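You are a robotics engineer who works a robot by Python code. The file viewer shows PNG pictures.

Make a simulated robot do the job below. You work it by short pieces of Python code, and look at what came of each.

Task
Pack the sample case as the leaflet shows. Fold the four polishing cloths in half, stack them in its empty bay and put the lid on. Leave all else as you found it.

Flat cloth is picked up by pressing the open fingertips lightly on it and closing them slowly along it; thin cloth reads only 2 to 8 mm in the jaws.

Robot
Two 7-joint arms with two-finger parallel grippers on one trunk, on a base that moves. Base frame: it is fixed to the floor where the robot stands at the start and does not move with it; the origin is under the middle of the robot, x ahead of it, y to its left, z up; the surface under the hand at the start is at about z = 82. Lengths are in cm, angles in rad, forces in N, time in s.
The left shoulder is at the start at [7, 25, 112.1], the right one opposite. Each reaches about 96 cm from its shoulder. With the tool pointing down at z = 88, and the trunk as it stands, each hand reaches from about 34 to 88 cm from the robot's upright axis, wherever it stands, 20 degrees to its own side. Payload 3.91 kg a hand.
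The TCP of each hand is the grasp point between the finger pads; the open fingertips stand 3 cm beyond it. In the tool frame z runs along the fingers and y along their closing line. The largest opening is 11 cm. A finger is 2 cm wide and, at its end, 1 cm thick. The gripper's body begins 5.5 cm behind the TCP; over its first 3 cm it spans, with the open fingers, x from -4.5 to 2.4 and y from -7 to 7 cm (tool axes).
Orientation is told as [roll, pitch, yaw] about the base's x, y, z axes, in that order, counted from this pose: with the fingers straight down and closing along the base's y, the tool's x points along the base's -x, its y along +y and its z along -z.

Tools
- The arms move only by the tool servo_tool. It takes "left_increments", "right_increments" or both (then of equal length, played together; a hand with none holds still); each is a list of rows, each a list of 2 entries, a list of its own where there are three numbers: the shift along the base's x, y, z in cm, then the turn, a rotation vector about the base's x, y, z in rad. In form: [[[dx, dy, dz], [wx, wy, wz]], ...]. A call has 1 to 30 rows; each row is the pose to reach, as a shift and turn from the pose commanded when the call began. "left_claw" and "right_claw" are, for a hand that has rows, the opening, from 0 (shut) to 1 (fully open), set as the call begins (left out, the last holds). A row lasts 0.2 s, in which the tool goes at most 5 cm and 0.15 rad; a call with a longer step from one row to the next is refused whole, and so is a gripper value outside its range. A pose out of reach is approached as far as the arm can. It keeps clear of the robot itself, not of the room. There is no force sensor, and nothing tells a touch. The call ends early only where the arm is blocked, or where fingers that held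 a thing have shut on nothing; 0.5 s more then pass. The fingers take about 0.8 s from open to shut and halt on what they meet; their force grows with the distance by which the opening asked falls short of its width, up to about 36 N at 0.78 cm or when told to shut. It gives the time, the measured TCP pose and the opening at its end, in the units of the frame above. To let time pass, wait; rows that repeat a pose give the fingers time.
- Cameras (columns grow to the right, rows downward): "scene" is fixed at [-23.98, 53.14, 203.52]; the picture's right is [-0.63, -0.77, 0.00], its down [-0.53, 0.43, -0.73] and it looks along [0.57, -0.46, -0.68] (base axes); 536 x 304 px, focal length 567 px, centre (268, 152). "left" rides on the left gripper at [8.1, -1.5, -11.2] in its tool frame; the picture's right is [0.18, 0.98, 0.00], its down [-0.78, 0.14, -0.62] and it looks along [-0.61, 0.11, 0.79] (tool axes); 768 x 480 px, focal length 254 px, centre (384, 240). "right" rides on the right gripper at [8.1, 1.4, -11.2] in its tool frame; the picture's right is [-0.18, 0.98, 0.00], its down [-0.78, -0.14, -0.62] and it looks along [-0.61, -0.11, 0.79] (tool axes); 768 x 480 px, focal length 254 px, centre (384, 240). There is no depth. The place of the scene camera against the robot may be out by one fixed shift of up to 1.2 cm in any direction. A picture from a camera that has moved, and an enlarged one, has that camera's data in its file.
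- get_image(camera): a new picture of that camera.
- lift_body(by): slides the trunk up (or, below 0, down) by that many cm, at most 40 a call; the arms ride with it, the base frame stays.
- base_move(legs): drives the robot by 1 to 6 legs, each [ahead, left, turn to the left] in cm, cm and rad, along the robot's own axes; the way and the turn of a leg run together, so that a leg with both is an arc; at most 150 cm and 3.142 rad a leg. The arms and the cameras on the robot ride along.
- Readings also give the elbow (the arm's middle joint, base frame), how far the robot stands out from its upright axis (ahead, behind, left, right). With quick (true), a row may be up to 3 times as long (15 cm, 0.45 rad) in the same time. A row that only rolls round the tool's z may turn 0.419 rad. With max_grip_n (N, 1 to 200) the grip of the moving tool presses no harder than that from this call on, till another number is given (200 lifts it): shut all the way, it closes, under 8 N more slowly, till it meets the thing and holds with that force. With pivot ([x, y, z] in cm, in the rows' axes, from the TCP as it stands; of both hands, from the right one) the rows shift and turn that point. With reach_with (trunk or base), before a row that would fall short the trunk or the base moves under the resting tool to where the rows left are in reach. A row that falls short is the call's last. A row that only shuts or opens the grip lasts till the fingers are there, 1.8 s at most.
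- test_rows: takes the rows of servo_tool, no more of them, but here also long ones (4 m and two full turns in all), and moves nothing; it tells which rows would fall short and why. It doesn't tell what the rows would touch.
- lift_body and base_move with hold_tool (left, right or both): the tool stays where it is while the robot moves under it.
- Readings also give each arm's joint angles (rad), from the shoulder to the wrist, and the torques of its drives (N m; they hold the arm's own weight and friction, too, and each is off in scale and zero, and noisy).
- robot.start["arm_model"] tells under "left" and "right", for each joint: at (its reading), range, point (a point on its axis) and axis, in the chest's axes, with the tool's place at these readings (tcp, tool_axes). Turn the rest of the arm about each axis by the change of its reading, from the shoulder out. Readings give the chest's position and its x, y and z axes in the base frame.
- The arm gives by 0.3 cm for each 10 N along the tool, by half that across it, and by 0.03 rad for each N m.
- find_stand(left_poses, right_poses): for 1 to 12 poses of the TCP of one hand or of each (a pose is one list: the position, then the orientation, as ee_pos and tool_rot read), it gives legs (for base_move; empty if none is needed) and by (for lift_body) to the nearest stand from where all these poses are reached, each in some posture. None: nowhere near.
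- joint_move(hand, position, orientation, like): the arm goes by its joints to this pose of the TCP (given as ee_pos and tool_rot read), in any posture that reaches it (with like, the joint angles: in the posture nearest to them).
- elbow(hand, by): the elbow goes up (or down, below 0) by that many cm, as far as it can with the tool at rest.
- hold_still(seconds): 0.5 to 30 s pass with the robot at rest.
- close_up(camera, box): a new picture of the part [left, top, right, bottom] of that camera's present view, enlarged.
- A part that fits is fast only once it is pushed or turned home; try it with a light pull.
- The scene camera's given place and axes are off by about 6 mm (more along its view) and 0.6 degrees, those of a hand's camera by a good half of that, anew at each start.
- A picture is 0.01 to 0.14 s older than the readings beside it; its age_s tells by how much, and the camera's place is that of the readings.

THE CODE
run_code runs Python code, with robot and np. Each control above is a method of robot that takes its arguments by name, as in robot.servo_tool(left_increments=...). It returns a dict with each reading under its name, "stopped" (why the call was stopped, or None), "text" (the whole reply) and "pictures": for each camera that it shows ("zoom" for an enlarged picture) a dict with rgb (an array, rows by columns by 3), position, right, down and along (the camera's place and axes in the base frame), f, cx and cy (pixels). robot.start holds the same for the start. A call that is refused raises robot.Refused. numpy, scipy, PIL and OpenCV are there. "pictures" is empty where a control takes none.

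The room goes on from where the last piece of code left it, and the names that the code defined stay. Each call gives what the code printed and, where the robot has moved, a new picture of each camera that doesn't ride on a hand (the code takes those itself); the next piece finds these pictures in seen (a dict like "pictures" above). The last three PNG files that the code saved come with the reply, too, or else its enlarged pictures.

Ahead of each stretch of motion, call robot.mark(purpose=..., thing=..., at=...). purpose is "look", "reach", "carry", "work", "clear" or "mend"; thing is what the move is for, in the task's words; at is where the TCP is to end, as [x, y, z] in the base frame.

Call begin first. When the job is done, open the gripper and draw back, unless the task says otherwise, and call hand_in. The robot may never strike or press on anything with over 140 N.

Request:
begin()

```text
The code runs in /workdir/runs/start0.
clock: 0.0
left_ee_pos: [41.67, 6.4, 100.91]
left_tool_rot: [0.0, 0.004, -0.005]
left_gripper_width: 11.0
left_joint angles: [1.628, 0.52, -1.393, 2.164, 1.728, -1.712, 1.655]
left_joint torques: [19.9, 1.5, 8.46, -0.8, 0.02, -0.14, -0.12]
left_elbow: [42.59, 43.19, 114.51]
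right_ee_pos: [42.62, -38.78, 99.88]
right_tool_rot: [-0.002, 0.003, 0.003]
right_gripper_width: 11.0
right_joint angles: [1.686, 1.393, -1.484, 2.203, -1.436, 1.723, -2.325]
right_joint torques: [10.95, -0.9, 8.19, -1.19, 0.0, -0.07, -0.03]
right_elbow: [15.99, -63.98, 113.3]
trunk travel left (down, up): [-55.6, 38.4]
robot x, y, heading: [0.4, -0.18, 0.003]
stands out: [50.0, 29.0, 50.0, 72.0]
chest position: [0.36, -0.13, 112.08]
chest axes: [[1.0, 0.0, -0.0032], [0.0, 1.0, 0.0012], [0.0032, -0.0012, 1.0]]
at 0 s; pictures: scene
```

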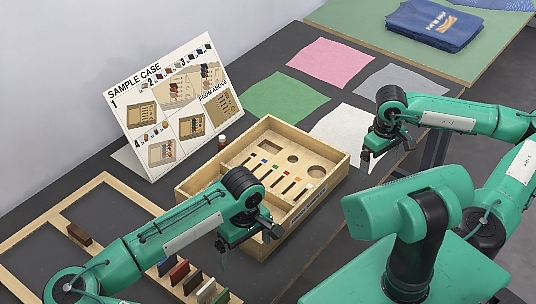

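```python
from PIL import Image
import json
def save(p,name,scale=1):
    im=Image.fromarray(np.asarray(p['rgb']).astype(np.uint8))
    if scale!=1: im=im.resize((int(im.width*scale),int(im.height*scale)),Image.LANCZOS)
    im.save(name)
print(robot.start.keys())
print(robot.start['text'])
print(robot.start['arm_model'])
r=robot.close_up(camera='scene',box=[95,25,255,185]); print(r['text']); z=r['pictures']['zoom']; print(z['rgb'].shape, {k:v for k,v in z.items() if k!='rgb'}); save(z,'a.png')
L=robot.get_image(camera='left')['pictures']['left']; save(L,'l.png')
R=robot.get_image(camera='right')['pictures']['right']; save(R,'r.png')
print({k:v for k,v in L.items() if k!='rgb'})
```

```text
dict_keys(['stopped', 'text', 'clock', 'left_ee_pos', 'left_tool_rot', 'left_gripper_width', 'left_joint angles', 'left_joint torques', 'left_elbow', 'right_ee_pos', 'right_tool_rot', 'right_gripper_width', 'right_joint angles', 'right_joint torques', 'right_elbow', 'trunk travel left (down, up)', 'robot x, y, heading', 'stands out', 'chest position', 'chest axes', 'pictures', 'arm_model'])
clock: 0.0
left_ee_pos: [41.67, 6.4, 100.91]
left_tool_rot: [0.0, 0.004, -0.005]
left_gripper_width: 11.0
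left_joint angles: [1.628, 0.52, -1.393, 2.164, 1.728, -1.712, 1.655]
left_joint torques: [19.9, 1.5, 8.46, -0.8, 0.02, -0.14, -0.12]
left_elbow: [42.59, 43.19, 114.51]
right_ee_pos: [42.62, -38.78, 99.88]
right_tool_rot: [-0.002, 0.003, 0.003]
right_gripper_width: 11.0
right_joint angles: [1.686, 1.393, -1.484, 2.203, -1.436, 1.723, -2.325]
right_joint torques: [10.95, -0.9, 8.19, -1.19, 0.0, -0.07, -0.03]
right_elbow: [15.99, -63.98, 113.3]
trunk travel left (down, up): [-55.6, 38.4]
robot x, y, heading: [0.4, -0.18, 0.003]
stands out: [50.0, 29.0, 50.0, 72.0]
chest position: [0.36, -0.13, 112.08]
chest axes: [[1.0, 0.0, -0.0032], [0.0, 1.0, 0.0012], [0.0032, -0.0012, 1.0]]
{'left': {'at': [1.62822, 0.51976, -1.39312, 2.16351, 1.72857, -1.71182, 1.65405], 'range': [[-1.15192, 2.96706], [-0.40143, 2.56563], [-2.56563, 2.56563], [0.03491, 2.51327], [-2.86234, 2.86234], [-2.00713, 2.00713], [-3.00197, 3.00197]], 'point': [[6.64, 17.57, 0.03], [6.64, 25.13, 0.03], [17.04, 31.09, 0.65], [42.25, 43.29, 2.52], [43.18, 31.49, 4.53], [40.97, 6.69, 8.12], [40.98, 6.67, 2.62]], 'axis': [[0.0, -1.0, 0.0012], [-0.0606, 0.0012, 0.9982], [-0.8663, -0.4968, -0.052], [0.1473, -0.1546, -0.9769], [0.088, 0.9858, -0.1427], [-0.9961, 0.0884, -0.0034], [-0.0032, 0.0025, 1.0]], 'slides': [False, False, False, False, False, False, False], 'tcp': [41.03, 6.64, -10.88], 'tool_axes': [[-1.0, 0.0053, -0.0032], [0.0053, 1.0, -0.0025], [0.0032, -0.0025, -1.0]]}, 'right': {'at': [1.68616, 1.3926, -1.48423, 2.20295, -1.43676, 1.72247, -2.32443], 'range': [[-1.15192, 2.96706], [-0.40143, 2.56563], [-2.56563, 2.56563], [0.03491, 2.51327], [-2.86234, 2.86234], [-2.00713, 2.00713], [-3.00197, 3.00197]], 'point': [[6.64, -17.31, 0.07], [6.64, -24.87, 0.08], [8.76, -36.68, 0.35], [15.61, -63.88, 1.37], [25.01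, -56.69, 3.42], [41.94, -38.47, 7.18], [41.96, -38.49, 1.68]], 'axis': [[0.0, -1.0, 0.0012], [0.1183, -0.0012, -0.993], [0.176, -0.9841, 0.0221], [-0.2023, -0.0142, 0.9792], [0.6732, 0.7241, 0.1496], [-0.7319, 0.6814, -0.0048], [0.0025, -0.0044, -1.0]], 'slides': [False, False, False, False, False, False, False], 'tcp': [41.99, -38.55, -11.82], 'tool_axes': [[-1.0, -0.004, -0.0024], [-0.0039, 1.0, -0.0044], [0.0025, -0.0044, -1.0]]}}
1.90 times; it has an f, cx and cy of its own
(304, 536, 3) {'position': array([-23.98,  53.14, 203.52]), 'right': array([-0.6339, -0.7734,  0.    ]), 'down': array([-0.5273,  0.4322, -0.7316]), 'along': array([ 0.5658, -0.4637, -0.6818]), 'f': 1077.8, 'cx': 444.7, 'cy': 241.3, 'age_s': 0.055}
{'position': array([ 33.64,   4.98, 112.08]), 'right': array([-1.738e-01,  9.848e-01, -5.000e-04]), 'down': array([0.7782, 0.1377, 0.6128]), 'along': array([ 0.6035,  0.1061, -0.7903]), 'f': 253.7, 'cx': 384.0, 'cy': 240.0, 'age_s': 0.039}
at 0 s; pictures: a.png, l.png, r.png
```

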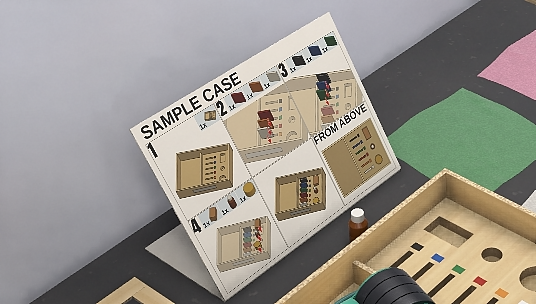

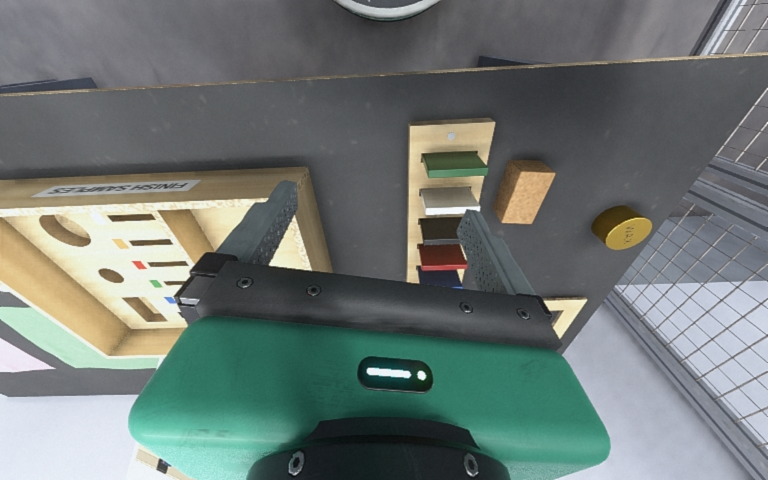

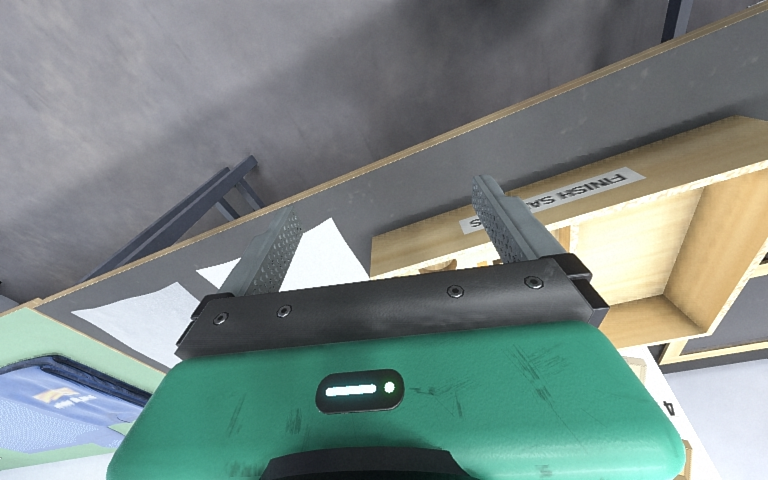

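```python
def cu(box,name,cam='scene',scale=2):
    r=robot.close_up(camera=cam,box=box); z=r['pictures']['zoom']; save(z,name,scale); print(r['text'],z['rgb'].shape); return z
cu([100,65,190,135],'a.png');cu([150,30,240,100],'b.png');cu([115,110,205,185],'c.png')
```

```text
4.34 times; it has an f, cx and cy of its own (304, 536, 3)
4.34 times; it has an f, cx and cy of its own (304, 536, 3)
4.05 times; it has an f, cx and cy of its own (304, 536, 3)
at 0 s; pictures: a.png, b.png, c.png
```

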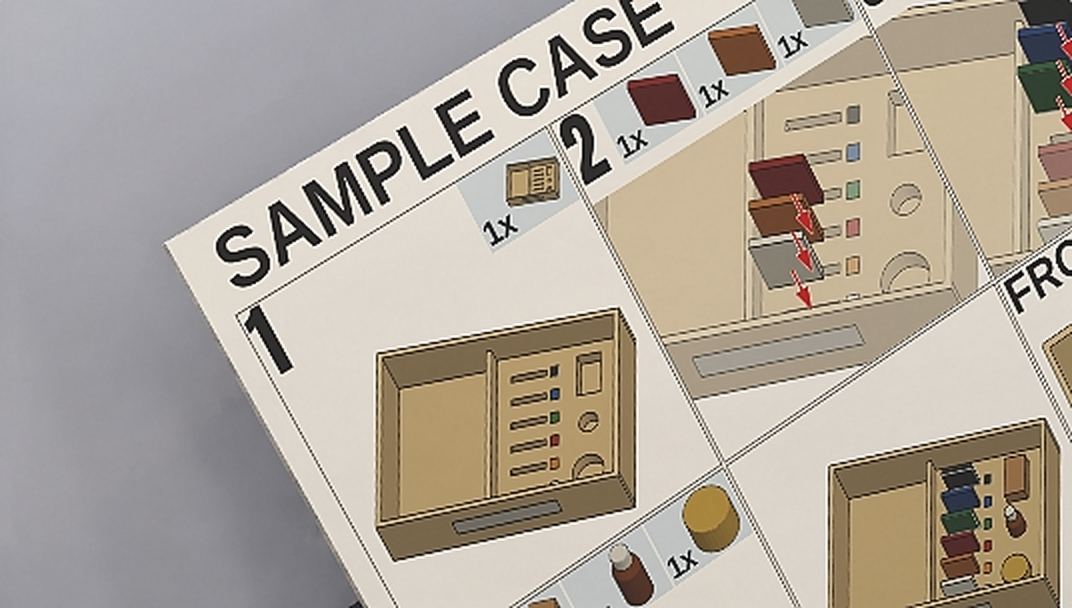

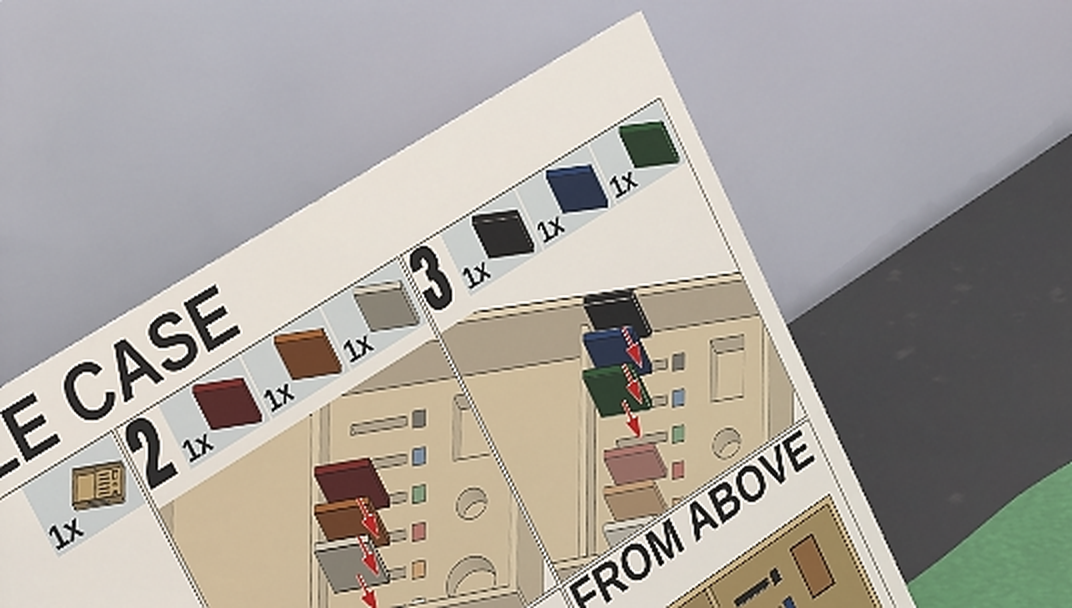

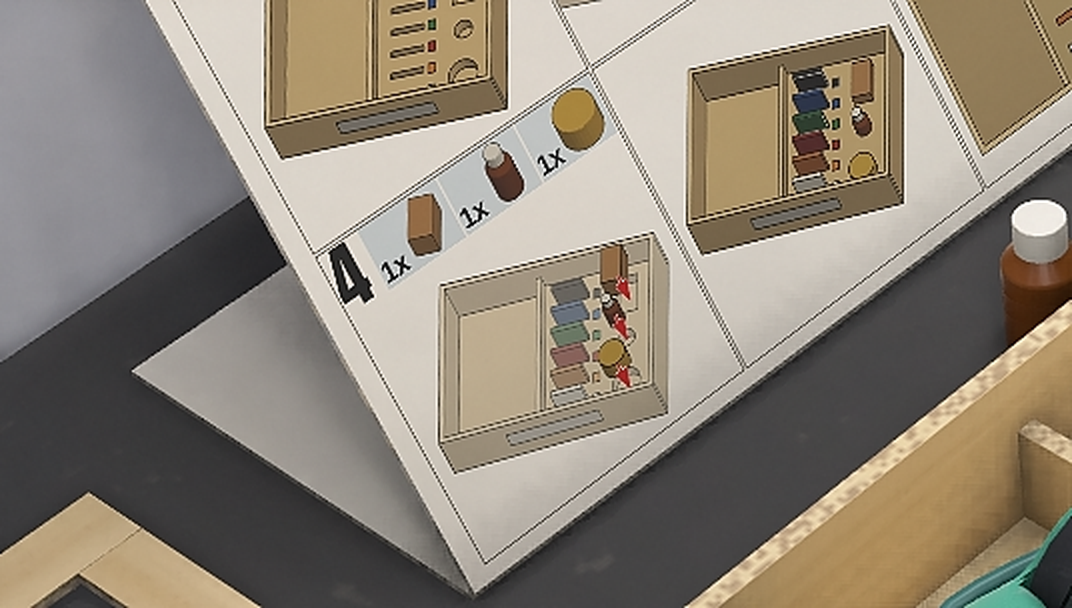

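```python
cu([170,75,259,135],'a.png');cu([170,100,370,260],'b.png');cu([0,160,255,304],'c.png')
```

```text
5.07 times; it has an f, cx and cy of its own (304, 536, 3)
1.90 times; it has an f, cx and cy of its own (304, 536, 3)
2.10 times; it has an f, cx and cy of its own (304, 536, 3)
at 0 s; pictures: a.png, b.png, c.png
```

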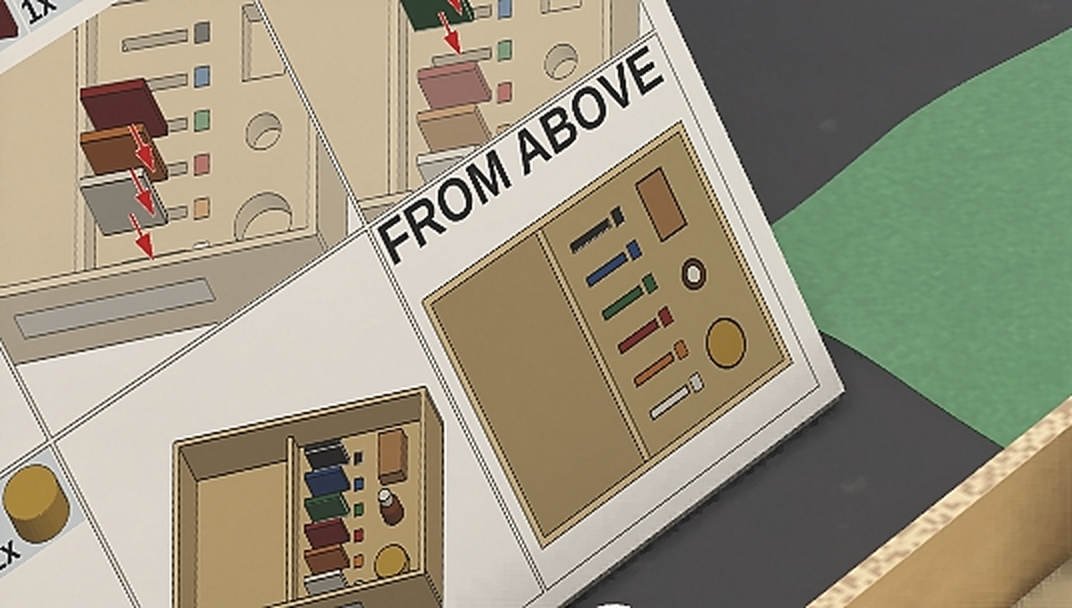

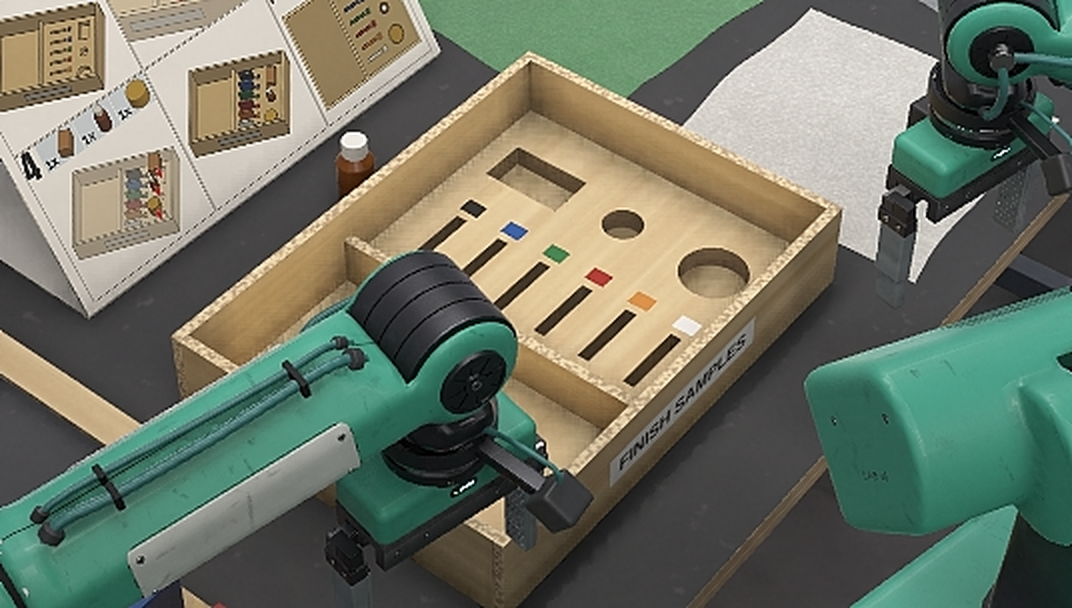

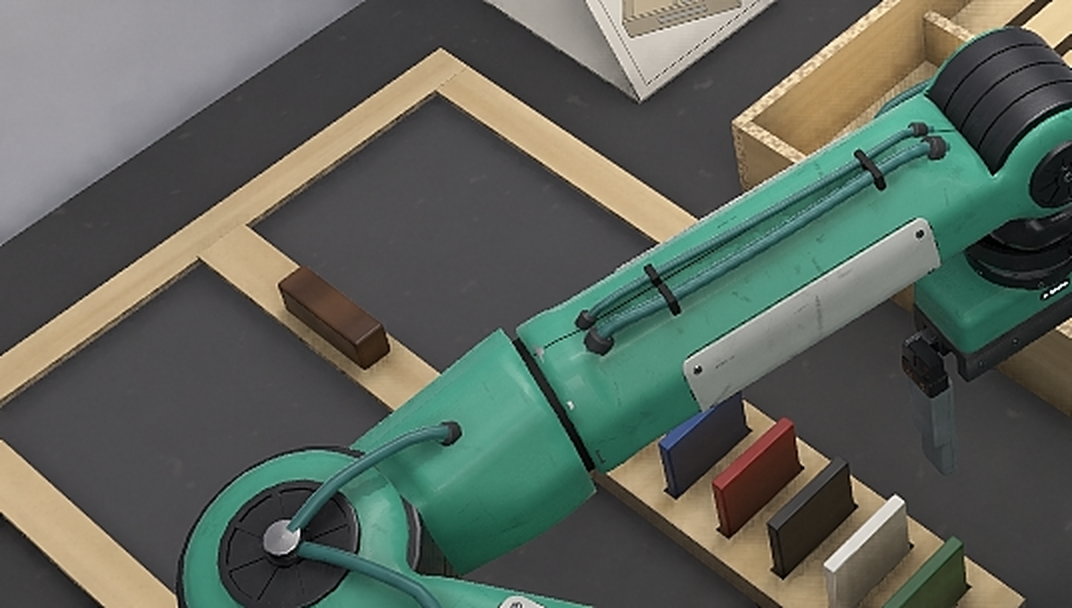

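```python
cu([220,20,470,190],'a.png');cu([140,235,260,304],'b.png');cu([380,100,680,310],'c.png',cam='left',scale=1.5)
```

```text
1.79 times; it has an f, cx and cy of its own (304, 536, 3)
4.41 times; it has an f, cx and cy of its own (304, 536, 3)
2.29 times; it has an f, cx and cy of its own (480, 768, 3)
at 0 s; pictures: a.png, b.png, c.png
```

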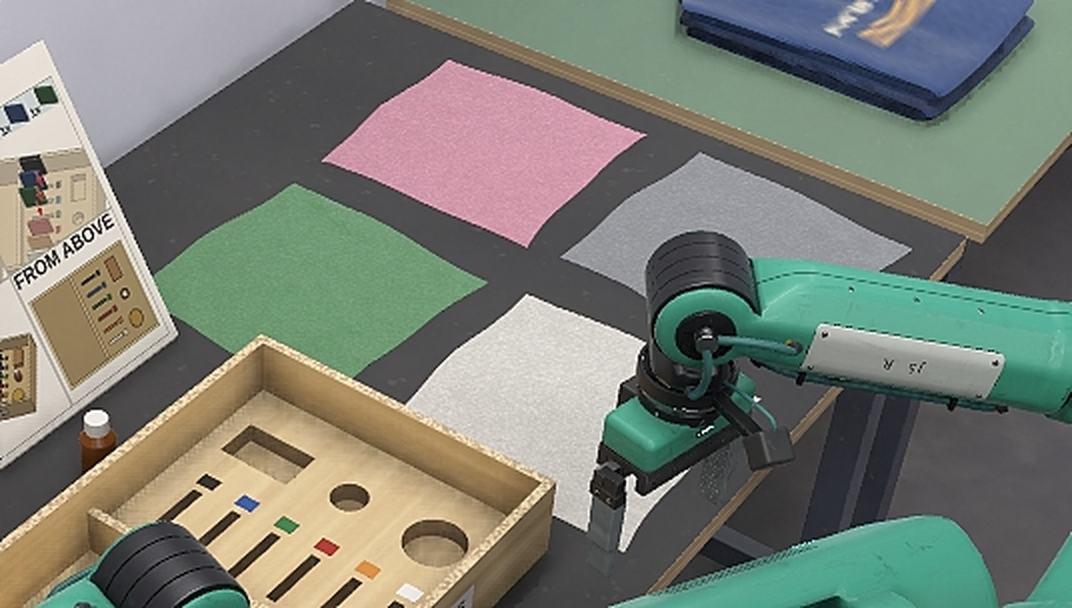

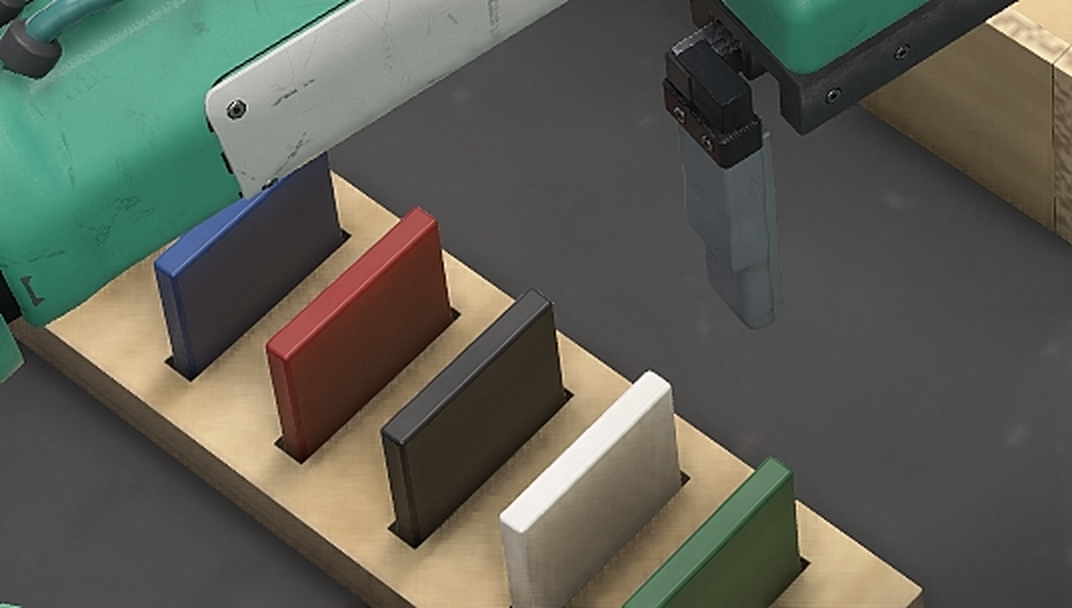

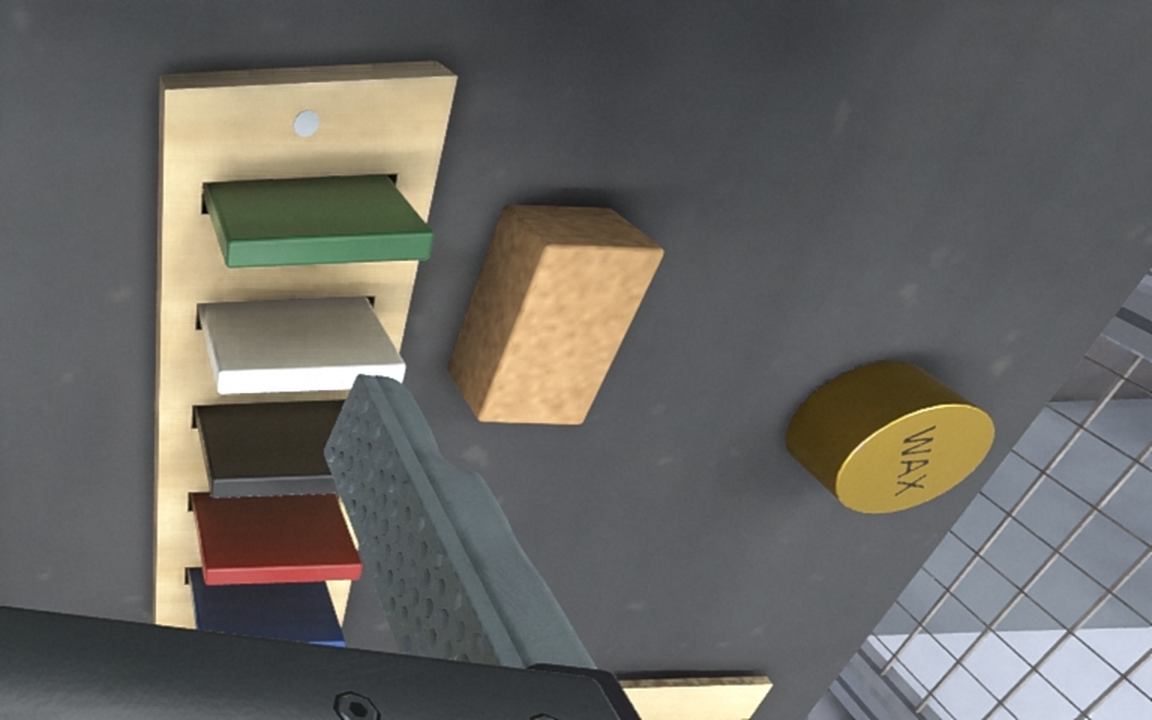

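```python
import cv2
from PIL import ImageDraw
from scipy.spatial.transform import Rotation as Rot
np.set_printoptions(precision=2,suppress=True,linewidth=150)
def ray(p,u,v):
    d=np.array(p['along'])+np.array(p['right'])*(u-p['cx'])/p['f']+np.array(p['down'])*(v-p['cy'])/p['f']
    return np.array(p['position'],float),d/np.linalg.norm(d)
def hit(p,u,v,z):
    o,d=ray(p,u,v); return o+d*(z-o[2])/d[2]
def proj(p,X):
    X=np.asarray(X,float)-np.array(p['position']); w=X@np.array(p['along'])
    return np.stack([p['cx']+p['f']*(X@np.array(p['right']))/w,p['cy']+p['f']*(X@np.array(p['down']))/w],-1)
def tri(obs):
    A=np.zeros((3,3));b=np.zeros(3);rs=[]
    for p,u,v in obs:
        o,d=ray(p,u,v);M=np.eye(3)-np.outer(d,d);A+=M;b+=M@o;rs.append((o,M))
    X=np.linalg.solve(A,b);return X,[round(float(np.linalg.norm(M@(X-o))),2) for o,M in rs]
def ortho(p,z,xr,yr,s=8,grid=5,name=None):
    # picture: up = +x, right = -y
    xs=np.arange(xr[1],xr[0],-1/s);ys=np.arange(yr[1],yr[0],-1/s)
    Y,X=np.meshgrid(ys,xs);P=np.stack([X,Y,np.full_like(X,z)],-1)
    uv=proj(p,P).astype(np.float32)
    w=(P-np.array(p['position']))@np.array(p['along']); uv[w<=0]=-100
    im=cv2.remap(np.asarray(p['rgb']).astype(np.uint8),uv[...,0]-0.5,uv[...,1]-0.5,cv2.INTER_CUBIC)
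    I=Image.fromarray(im)
    if grid:
        d=ImageDraw.Draw(I,'RGBA')
        for x in np.arange(np.ceil(xr[0]/grid)*grid,xr[1],grid):
            r=(xr[1]-x)*s;d.line([(0,r),(I.width,r)],fill=(0,255,255,70));d.text((2,r),f'{x:g}',fill=(255,255,0))
        for y in np.arange(np.ceil(yr[0]/grid)*grid,yr[1],grid):
            c=(yr[1]-y)*s;d.line([(c,0),(c,I.height)],fill=(0,255,255,70));d.text((c+2,2),f'{y:g}',fill=(255,255,0))
    if name:I.save(name)
    return I
S0=robot.get_image(camera='scene')['pictures']['scene'];L0=L;R0=R
ortho(S0,82,(20,125),(-95,70),s=7,grid=10,name='a.png')
ortho(L0,82,(20,90),(-40,60),s=10,grid=5,name='b.png')
ortho(R0,82,(20,110),(-100,20),s=9,grid=5,name='c.png')
```

```text
at 0 s; pictures: a.png, b.png, c.png
```

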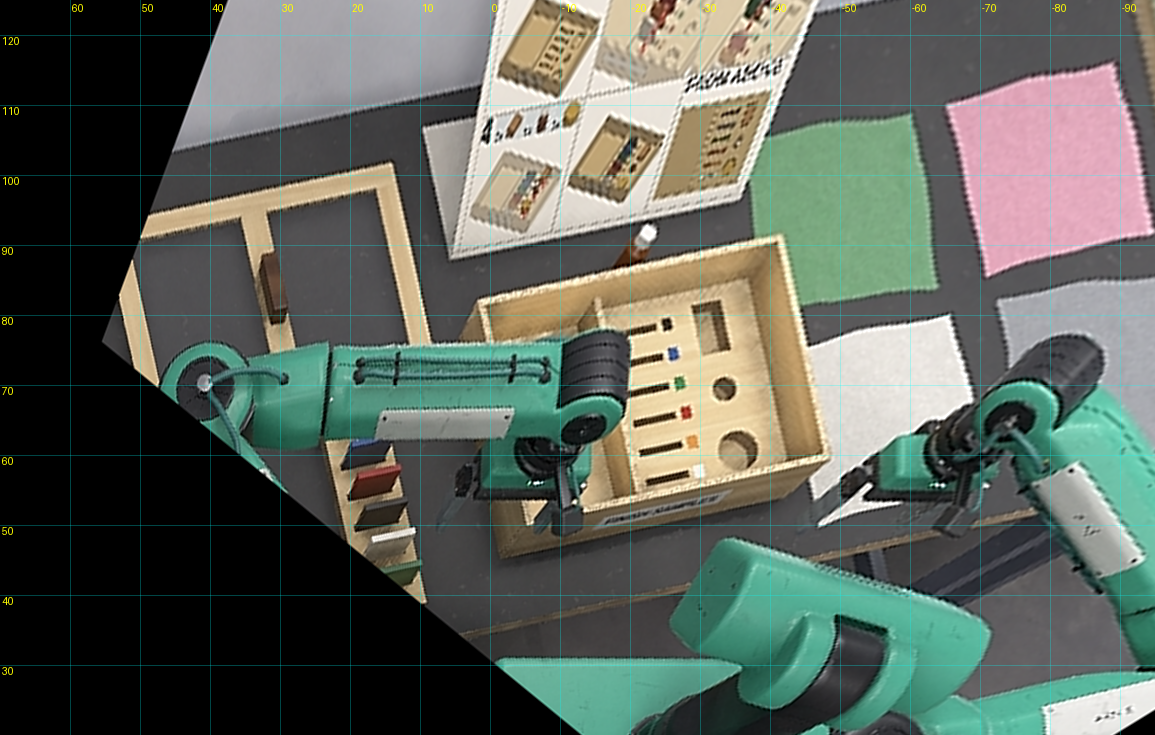

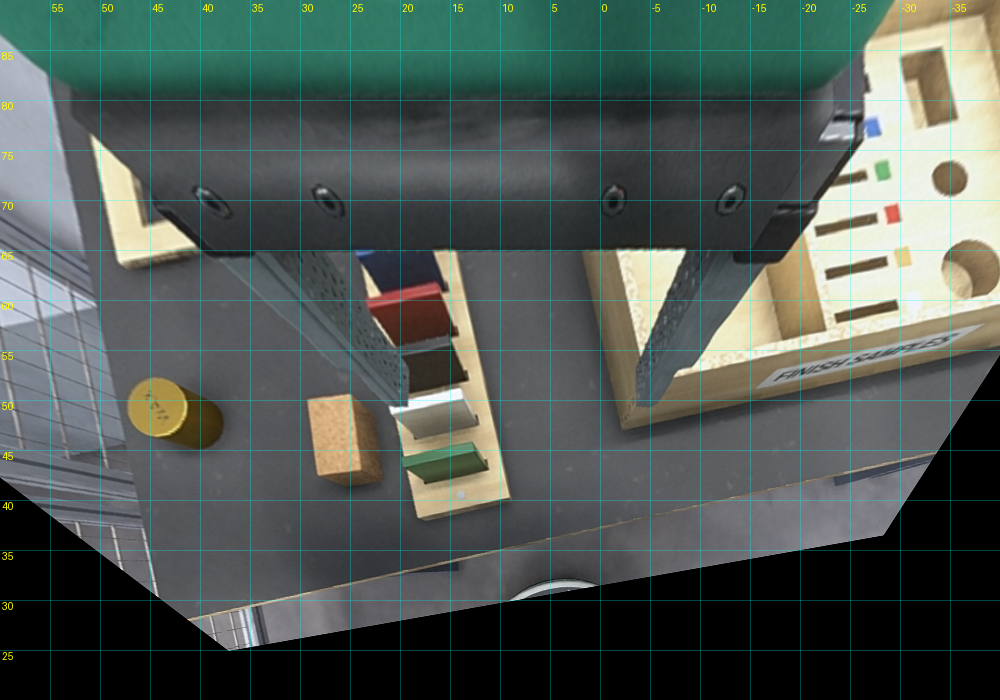

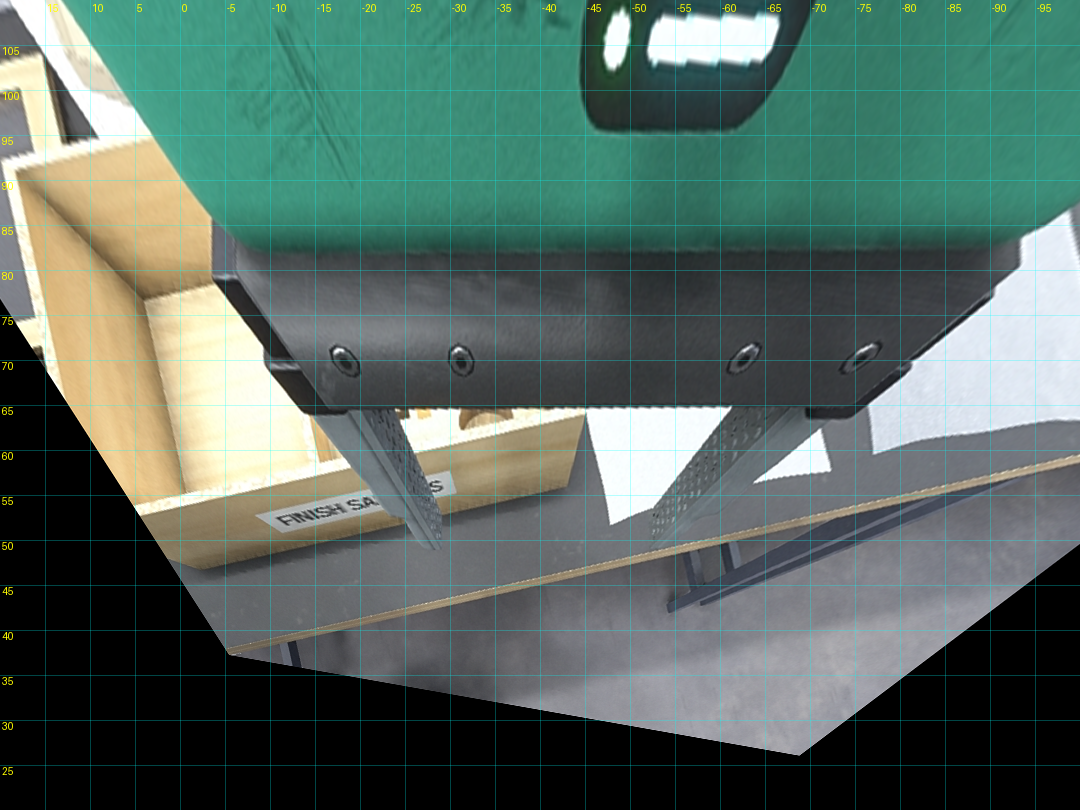

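```python
Za=cu([0,150,340,370],'a.png',cam='left',scale=1.5)
Zb=cu([350,90,768,380],'b.png',cam='right',scale=1.5)
Zc=cu([215,105,365,225],'c.png',scale=2)
```

```text
2.18 times; it has an f, cx and cy of its own (480, 768, 3)
1.66 times; it has an f, cx and cy of its own (480, 768, 3)
2.53 times; it has an f, cx and cy of its own (304, 536, 3)
at 0 s; pictures: a.png, b.png, c.png
```

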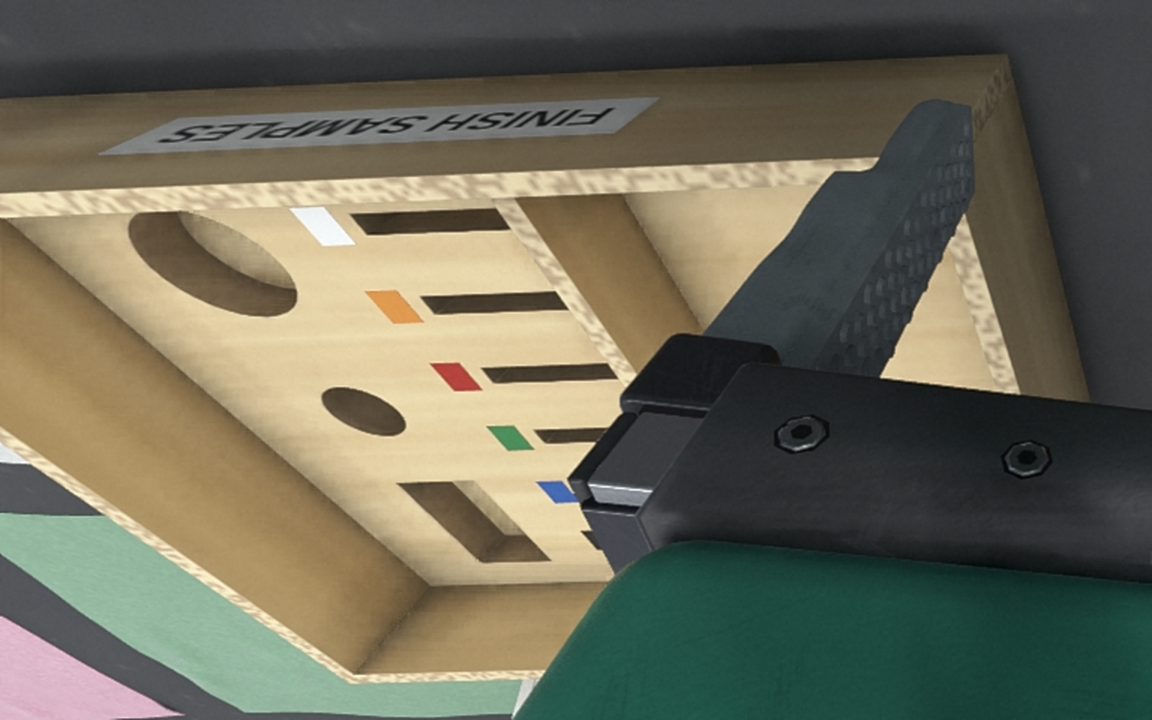

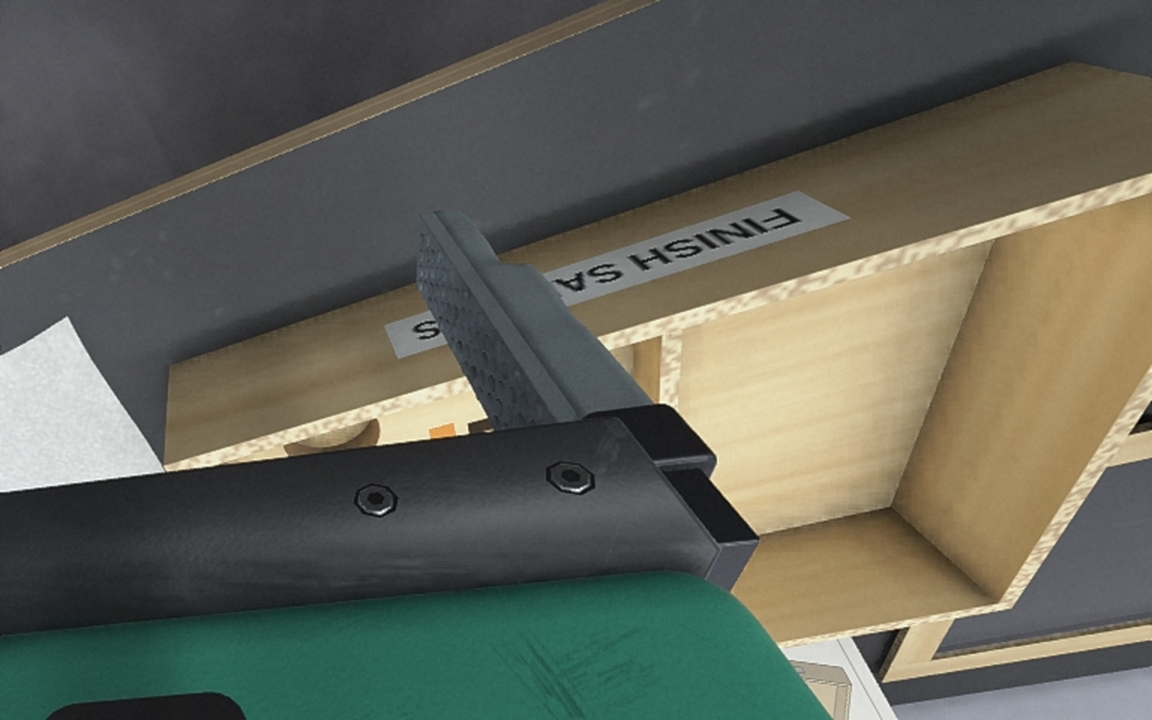

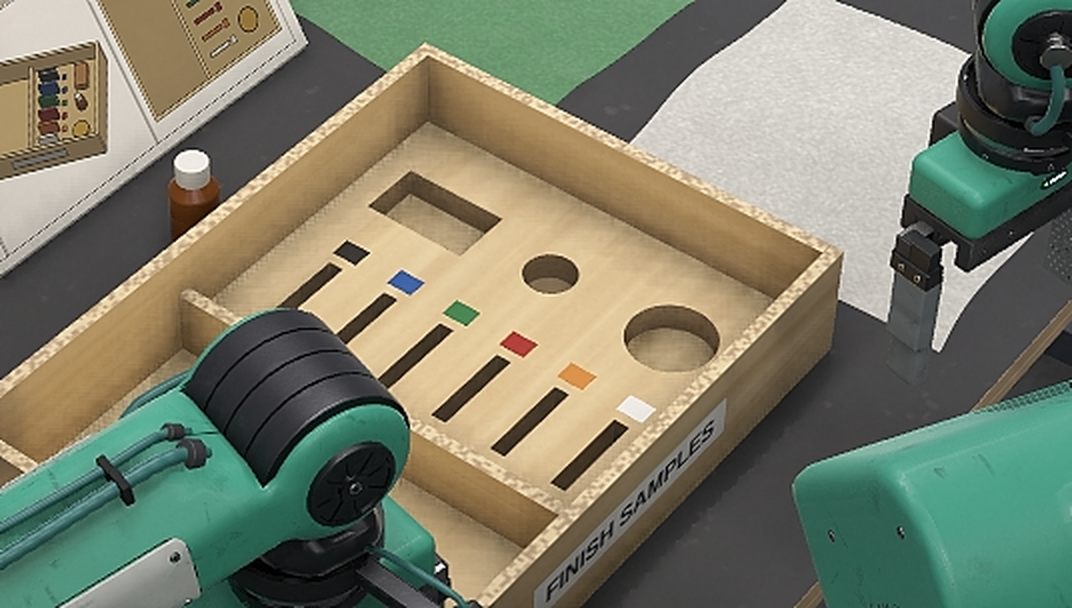

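```python
A=lambda u,v:(Za,u/1.5,v/1.5);B=lambda u,v:(Zb,u/1.5,v/1.5);C=lambda u,v:(Zc,u/2,v/2)
print('near-left bottom',tri([A(1008,54),B(1074,62)]))
print('label top-left',tri([A(614,133),B(850,217)]))
print('label bot-left',tri([A(661,97),B(799,191)]))
print('label top-right',tri([A(99,154),B(397,359)]),tri([A(99,154),B(397,359),C(727,399)]))
print('label bot-right',tri([A(163,117),B(385,324)]),tri([A(163,117),B(385,324),C(722,442)]))
print('near right bottom',tri([B(170,365),C(832,347)]))
print('near right top',tri([B(164,467),C(843,254)]))
print('far right top',tri([A(353,684),C(425,42)]))
print('far right deck',tri([A(429,586),C(430,120)]))
for n,a,c in [('orange',(394,307),(577,377)),('red',(456,377),(519,344)),('green',(510,438),(461,313))]:
    print(n,tri([A(*a),C(*c)]))
print('white cloth corner',tri([B(68,317),C(938,352)]))
print('hole',tri([A(363,411),C(551,274)]))
```

```text
near-left bottom (array([46.87, -2.12, 82.02]), [0.12, 0.12])
label top-left (array([ 49.5 , -13.58,  87.33]), [0.09, 0.09])
label bot-left (array([ 49.49, -13.58,  84.61]), [0.08, 0.08])
label top-right (array([ 53.71, -31.24,  87.02]), [0.03, 0.03]) (array([ 53.12, -31.24,  86.88]), [0.55, 0.58, 1.1])
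label bot-right (array([ 53.36, -31.27,  84.7 ]), [0.07, 0.07]) (array([ 52.83, -31.09,  84.28]), [0.76, 0.63, 1.38])
near right bottom (array([ 55.04, -42.74,  81.96]), [0.76, 0.76])
near right top (array([ 54.61, -42.37,  90.32]), [0.83, 0.83])
far right top (array([ 84.43, -35.14,  89.95]), [0.46, 0.46])
far right deck (array([ 82.84, -34.32,  85.03]), [0.41, 0.41])
orange (array([ 59.93, -26.17,  85.64]), [0.62, 0.62])
red (array([ 63.64, -25.07,  85.93]), [0.51, 0.51])
green (array([ 67.44, -24.06,  86.05]), [0.36, 0.36])
white cloth corner (array([ 51.43, -48.01,  80.94]), [0.82, 0.82])
hole (array([ 67.4 , -30.83,  85.29]), [0.52, 0.52])
at 0 s; pictures: none, as the robot has not moved
```

```python
Zd=cu([60,120,420,345],'a.png',cam='right',scale=1.5)
Ze=cu([560,0,768,130],'b.png',cam='right',scale=1.2)
Zf=cu([300,0,620,200],'c.png',cam='left',scale=1.5)
```

```text
2.13 times; it has an f, cx and cy of its own (480, 768, 3)
3.69 times; it has an f, cx and cy of its own (480, 768, 3)
2.40 times; it has an f, cx and cy of its own (480, 768, 3)
at 0 s; pictures: a.png, b.png, c.png
```

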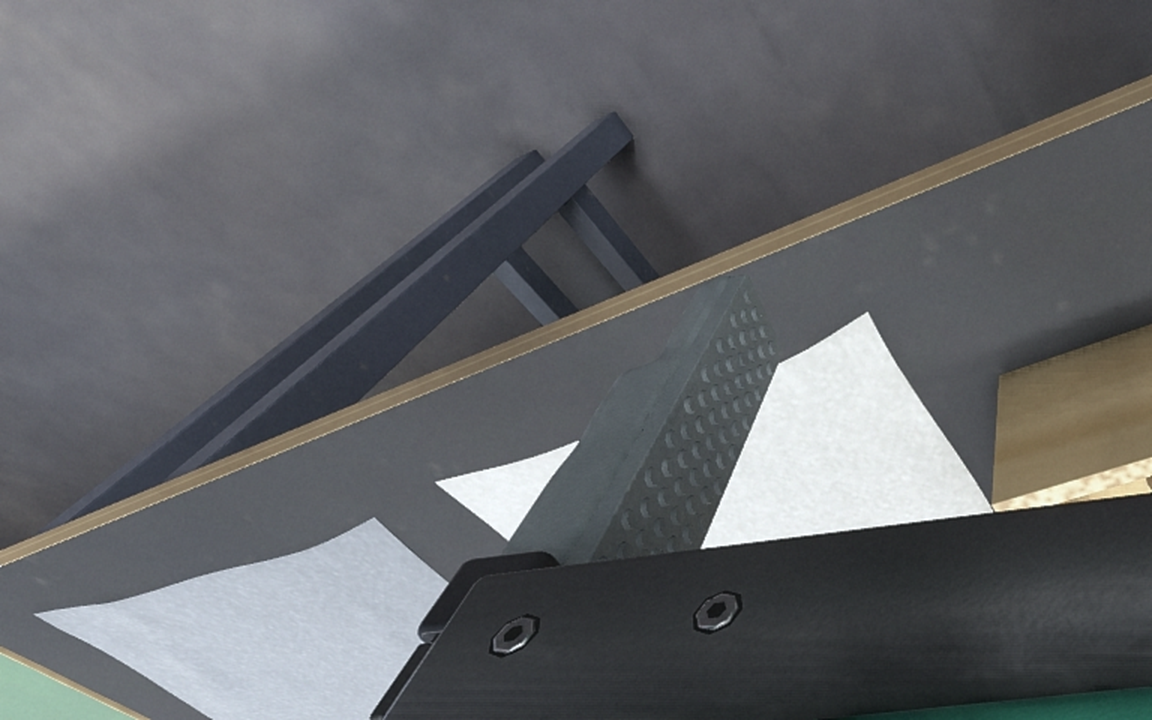

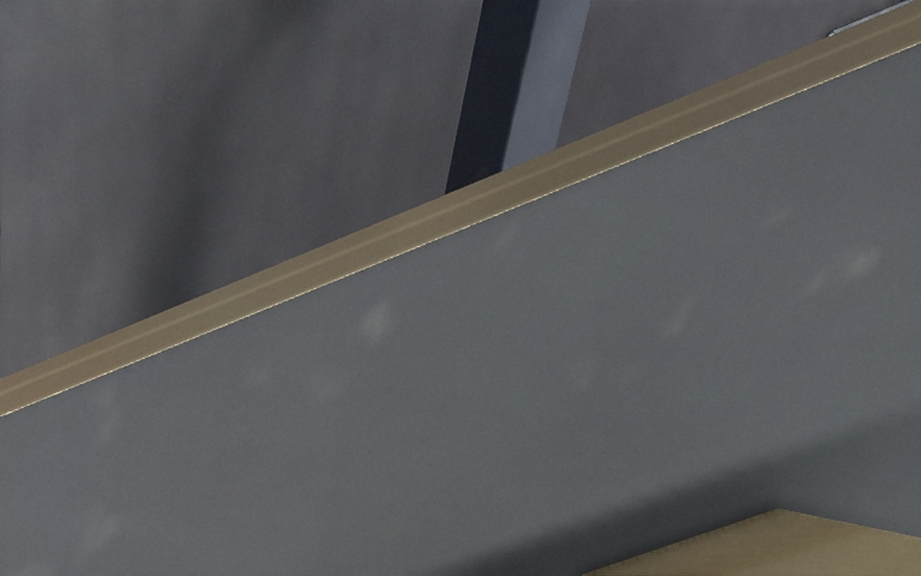

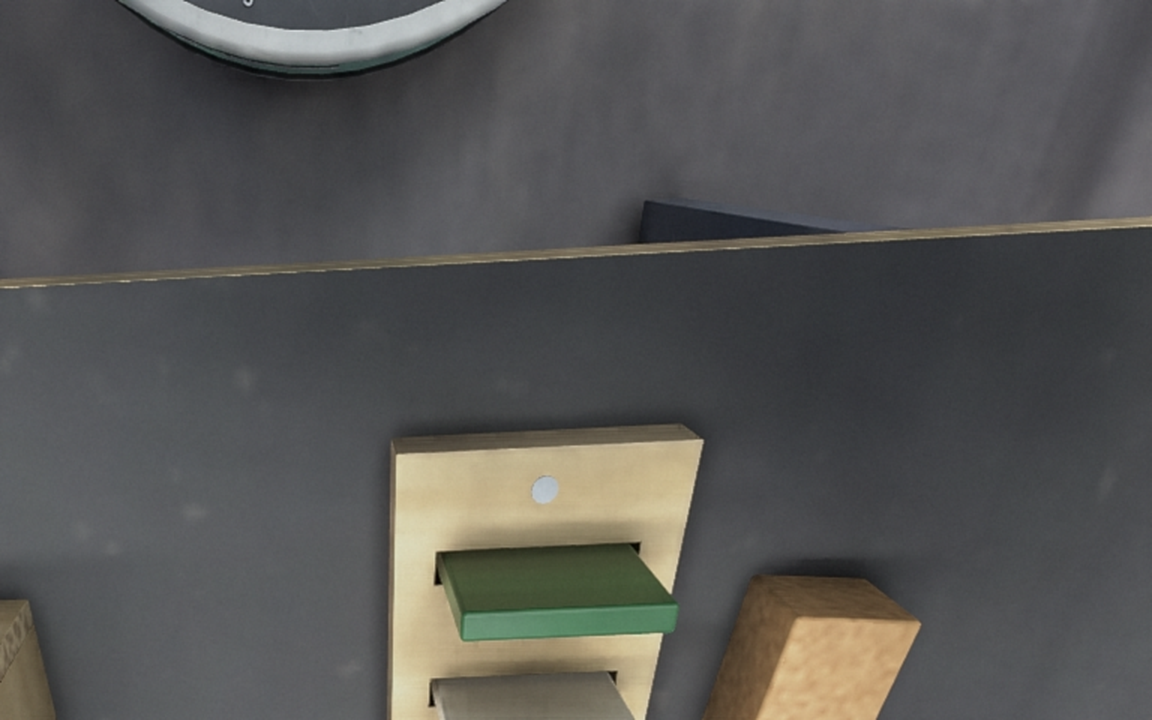

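```python
e1=hit(Zf,0,288/1.5,82);e2=hit(Zf,1152/1.5,226/1.5,82);e3=hit(Zd,1152/1.5,98/1.5,82);e4=hit(Zd,0,568/1.5,82);e5=hit(Ze,0,416/1.2,82);e6=hit(Ze,921/1.2,44/1.2,82)
print(e1,e2,e3,e4,e5,e6)
ang=lambda a,b:np.degrees(np.arctan2(-(b[0]-a[0]),b[1]-a[1]))
print(ang(e1,e2),ang(e4,e3),ang(e5,e6),ang(e4,e6),ang(e4,e2))
c1=hit(Za,1008/1.5,54/1.5,82);c2=hit(Za,0,98/1.5,82);print(c1,c2,ang(c2,c1))
c1=hit(Zb,1074/1.5,62/1.5,82);c2=hit(Zb,170/1.5,365/1.5,82);print(c1,c2,ang(c2,c1))
TH=np.radians(12.8)
def RT(): return np.array([[np.cos(TH),-np.sin(TH),0],[np.sin(TH),np.cos(TH),0],[0,0,1]])
toT=lambda X:np.asarray(X,float)@RT()
toB=lambda U:np.asarray(U,float)@RT().T
print('edge',[toT(e) for e in (e1,e2,e3,e4,e5,e6)])
print('legs',toT(hit(Zd,614/1.5,111/1.5,0)),toT(hit(Zd,634/1.5,139/1.5,0)),toT(hit(Zf,646/1.5,200/1.5,0)))
print('base rim',hit(Zf,300/1.5,78/1.5,15),hit(Zf,300/1.5,78/1.5,30))
F=lambda u,v,z:toT(hit(Zf,u/1.5,v/1.5,z))
print('rack bottom',F(391,438,82),F(682,424,82))
for z in (83.5,84,84.5):print(z,F(396,454,z),F(703,439,z),'slot',F(436,552,z),F(640,542,z),F(435,585,z))
for z in (87.5,88,88.5,89):print(z,'tile top',F(462,615,z),F(677,604,z),F(462,641,z),F(677,631,z))
print('cloths',[toT(hit(Zd,u/1.5,v/1.5,82.2)) for u,v in [(868,312),(436,482),(374,517),(34,613)]])
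```

```text
[37.99 -2.86 82.  ] [31.13 27.83 82.  ] [ 44.76 -35.09  82.  ] [  59.67 -100.28   82.  ] [ 41.52 -20.78  82.  ] [37.97 -4.95 82.  ]
12.60560019803597 12.879043606995015 12.655957991501495 12.822126505556433 12.558983184107042
[47.01 -2.13 82.  ] [ 55.6  -40.63  82.  ] 12.580765250535274
[46.75 -2.15 82.  ] [ 55.94 -42.91  82.  ] 12.700968663195406
edge [array([ 36.41, -11.21,  82.  ]), array([36.52, 20.25, 82.  ]), array([ 35.87, -44.13,  82.  ]), array([  35.97, -111.01,   82.  ]), array([ 35.89, -29.46,  82.  ]), array([ 35.93, -13.24,  82.  ])]
legs [  38.47 -113.13    0.  ] [  42.71 -113.22    0.  ] [39.02 31.25  0.  ]
base rim [28.79  3.87 15.  ] [29.54  4.05 30.  ]
rack bottom [40.85 -0.24 82.  ] [40.89  8.58 82.  ]
83.5 [40.95 -0.2  83.5 ] [40.97  8.71 83.5 ] slot [43.9   1.09 83.5 ] [43.89  7.41 83.5 ] [44.96  1.1  83.5 ]
84 [40.83 -0.24 84.  ] [40.85  8.51 84.  ] slot [43.72  1.02 84.  ] [43.72  7.24 84.  ] [44.76  1.04 84.  ]
84.5 [40.7  -0.29 84.5 ] [40.73  8.32 84.5 ] slot [43.55  0.96 84.5 ] [43.54  7.06 84.5 ] [44.57  0.97 84.5 ]
87.5 tile top [44.31  1.38 87.5 ] [44.28  7.35 87.5 ] [45.09  1.42 87.5 ] [45.09  7.51 87.5 ]
88 tile top [44.1   1.29 88.  ] [44.07  7.14 88.  ] [44.86  1.34 88.  ] [44.86  7.3  88.  ]
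88.5 tile top [43.89  1.21 88.5 ] [43.86  6.94 88.5 ] [44.64  1.26 88.5 ] [44.63  7.1  88.5 ]
89 tile top [43.68  1.13 89.  ] [43.65  6.74 89.  ] [44.41  1.18 89.  ] [44.4   6.89 89.  ]
cloths [array([ 39.75, -57.95,  82.2 ]), array([ 40.21, -82.94,  82.2 ]), array([ 40.86, -87.97,  82.2 ]), array([  39.15, -113.19,   82.2 ])]
at 0 s; pictures: none, as the robot has not moved
```

```python
TH=np.radians(12.7)
ST=dict(robot.start)
def upd(r):
    global ST
    for k,v in r.items():
        if k not in('pictures','text','arm_model'): ST[k]=v
    return r
def leg_to(u,v,head=None):
    head=TH if head is None else head
    x,y,h=ST['robot x, y, heading'];T=toB([u,v,0])[:2]
    d=np.array([[np.cos(h),np.sin(h)],[-np.sin(h),np.cos(h)]])@(T-np.array([x,y]));w=head-h
    if abs(w)>1e-4:
        V=np.array([[np.sin(w)/w,-(1-np.cos(w))/w],[(1-np.cos(w))/w,np.sin(w)/w]]);d=np.linalg.solve(V,d)
    return [float(d[0]),float(d[1]),float(w)]
leg=leg_to(9.5,-42);print(leg)
robot.mark(purpose='reach',thing='sample case and its samples',at=[float(a) for a in toB([50.8,-35.4,100.9])])
r=upd(robot.base_move(legs=[leg]));print(r['text'])
def pic(cam): return robot.get_image(camera=cam)['pictures'][cam]
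L1=pic('left');R1=pic('right');save(L1,'l.png');save(R1,'r.png')
```

```text
[13.675857523330276, -40.569760023222024, 0.21865681500327983]
clock: 2.7
left_ee_pos: [56.99, -23.21, 100.92]
left_tool_rot: [-0.002, 0.004, 0.21]
left_gripper_width: 11.0
left_joint angles: [1.628, 0.522, -1.393, 2.166, 1.73, -1.712, 1.653]
left_joint torques: [20.06, 0.09, 8.7, -0.67, -0.11, -0.14, 0.04]
left_elbow: [50.19, 12.79, 114.51]
right_ee_pos: [67.57, -67.19, 99.99]
right_tool_rot: [-0.003, 0.003, 0.218]
right_gripper_width: 11.0
right_joint angles: [1.688, 1.391, -1.484, 2.203, -1.435, 1.723, -2.323]
right_joint torques: [10.58, -0.96, 8.06, -1.65, -0.16, -0.12, 0.03]
right_elbow: [47.0, -97.7, 113.31]
trunk travel left (down, up): [-55.6, 38.4]
robot x, y, heading: [17.64, -38.43, 0.215]
stands out: [50.0, 29.0, 50.0, 72.0]
chest position: [18.07, -38.46, 112.09]
chest axes: [[0.9772, 0.2124, -0.0025], [-0.2124, 0.9772, -0.0001], [0.0024, 0.0006, 1.0]]
at 3 s; pictures: scene, l.png, r.png
```

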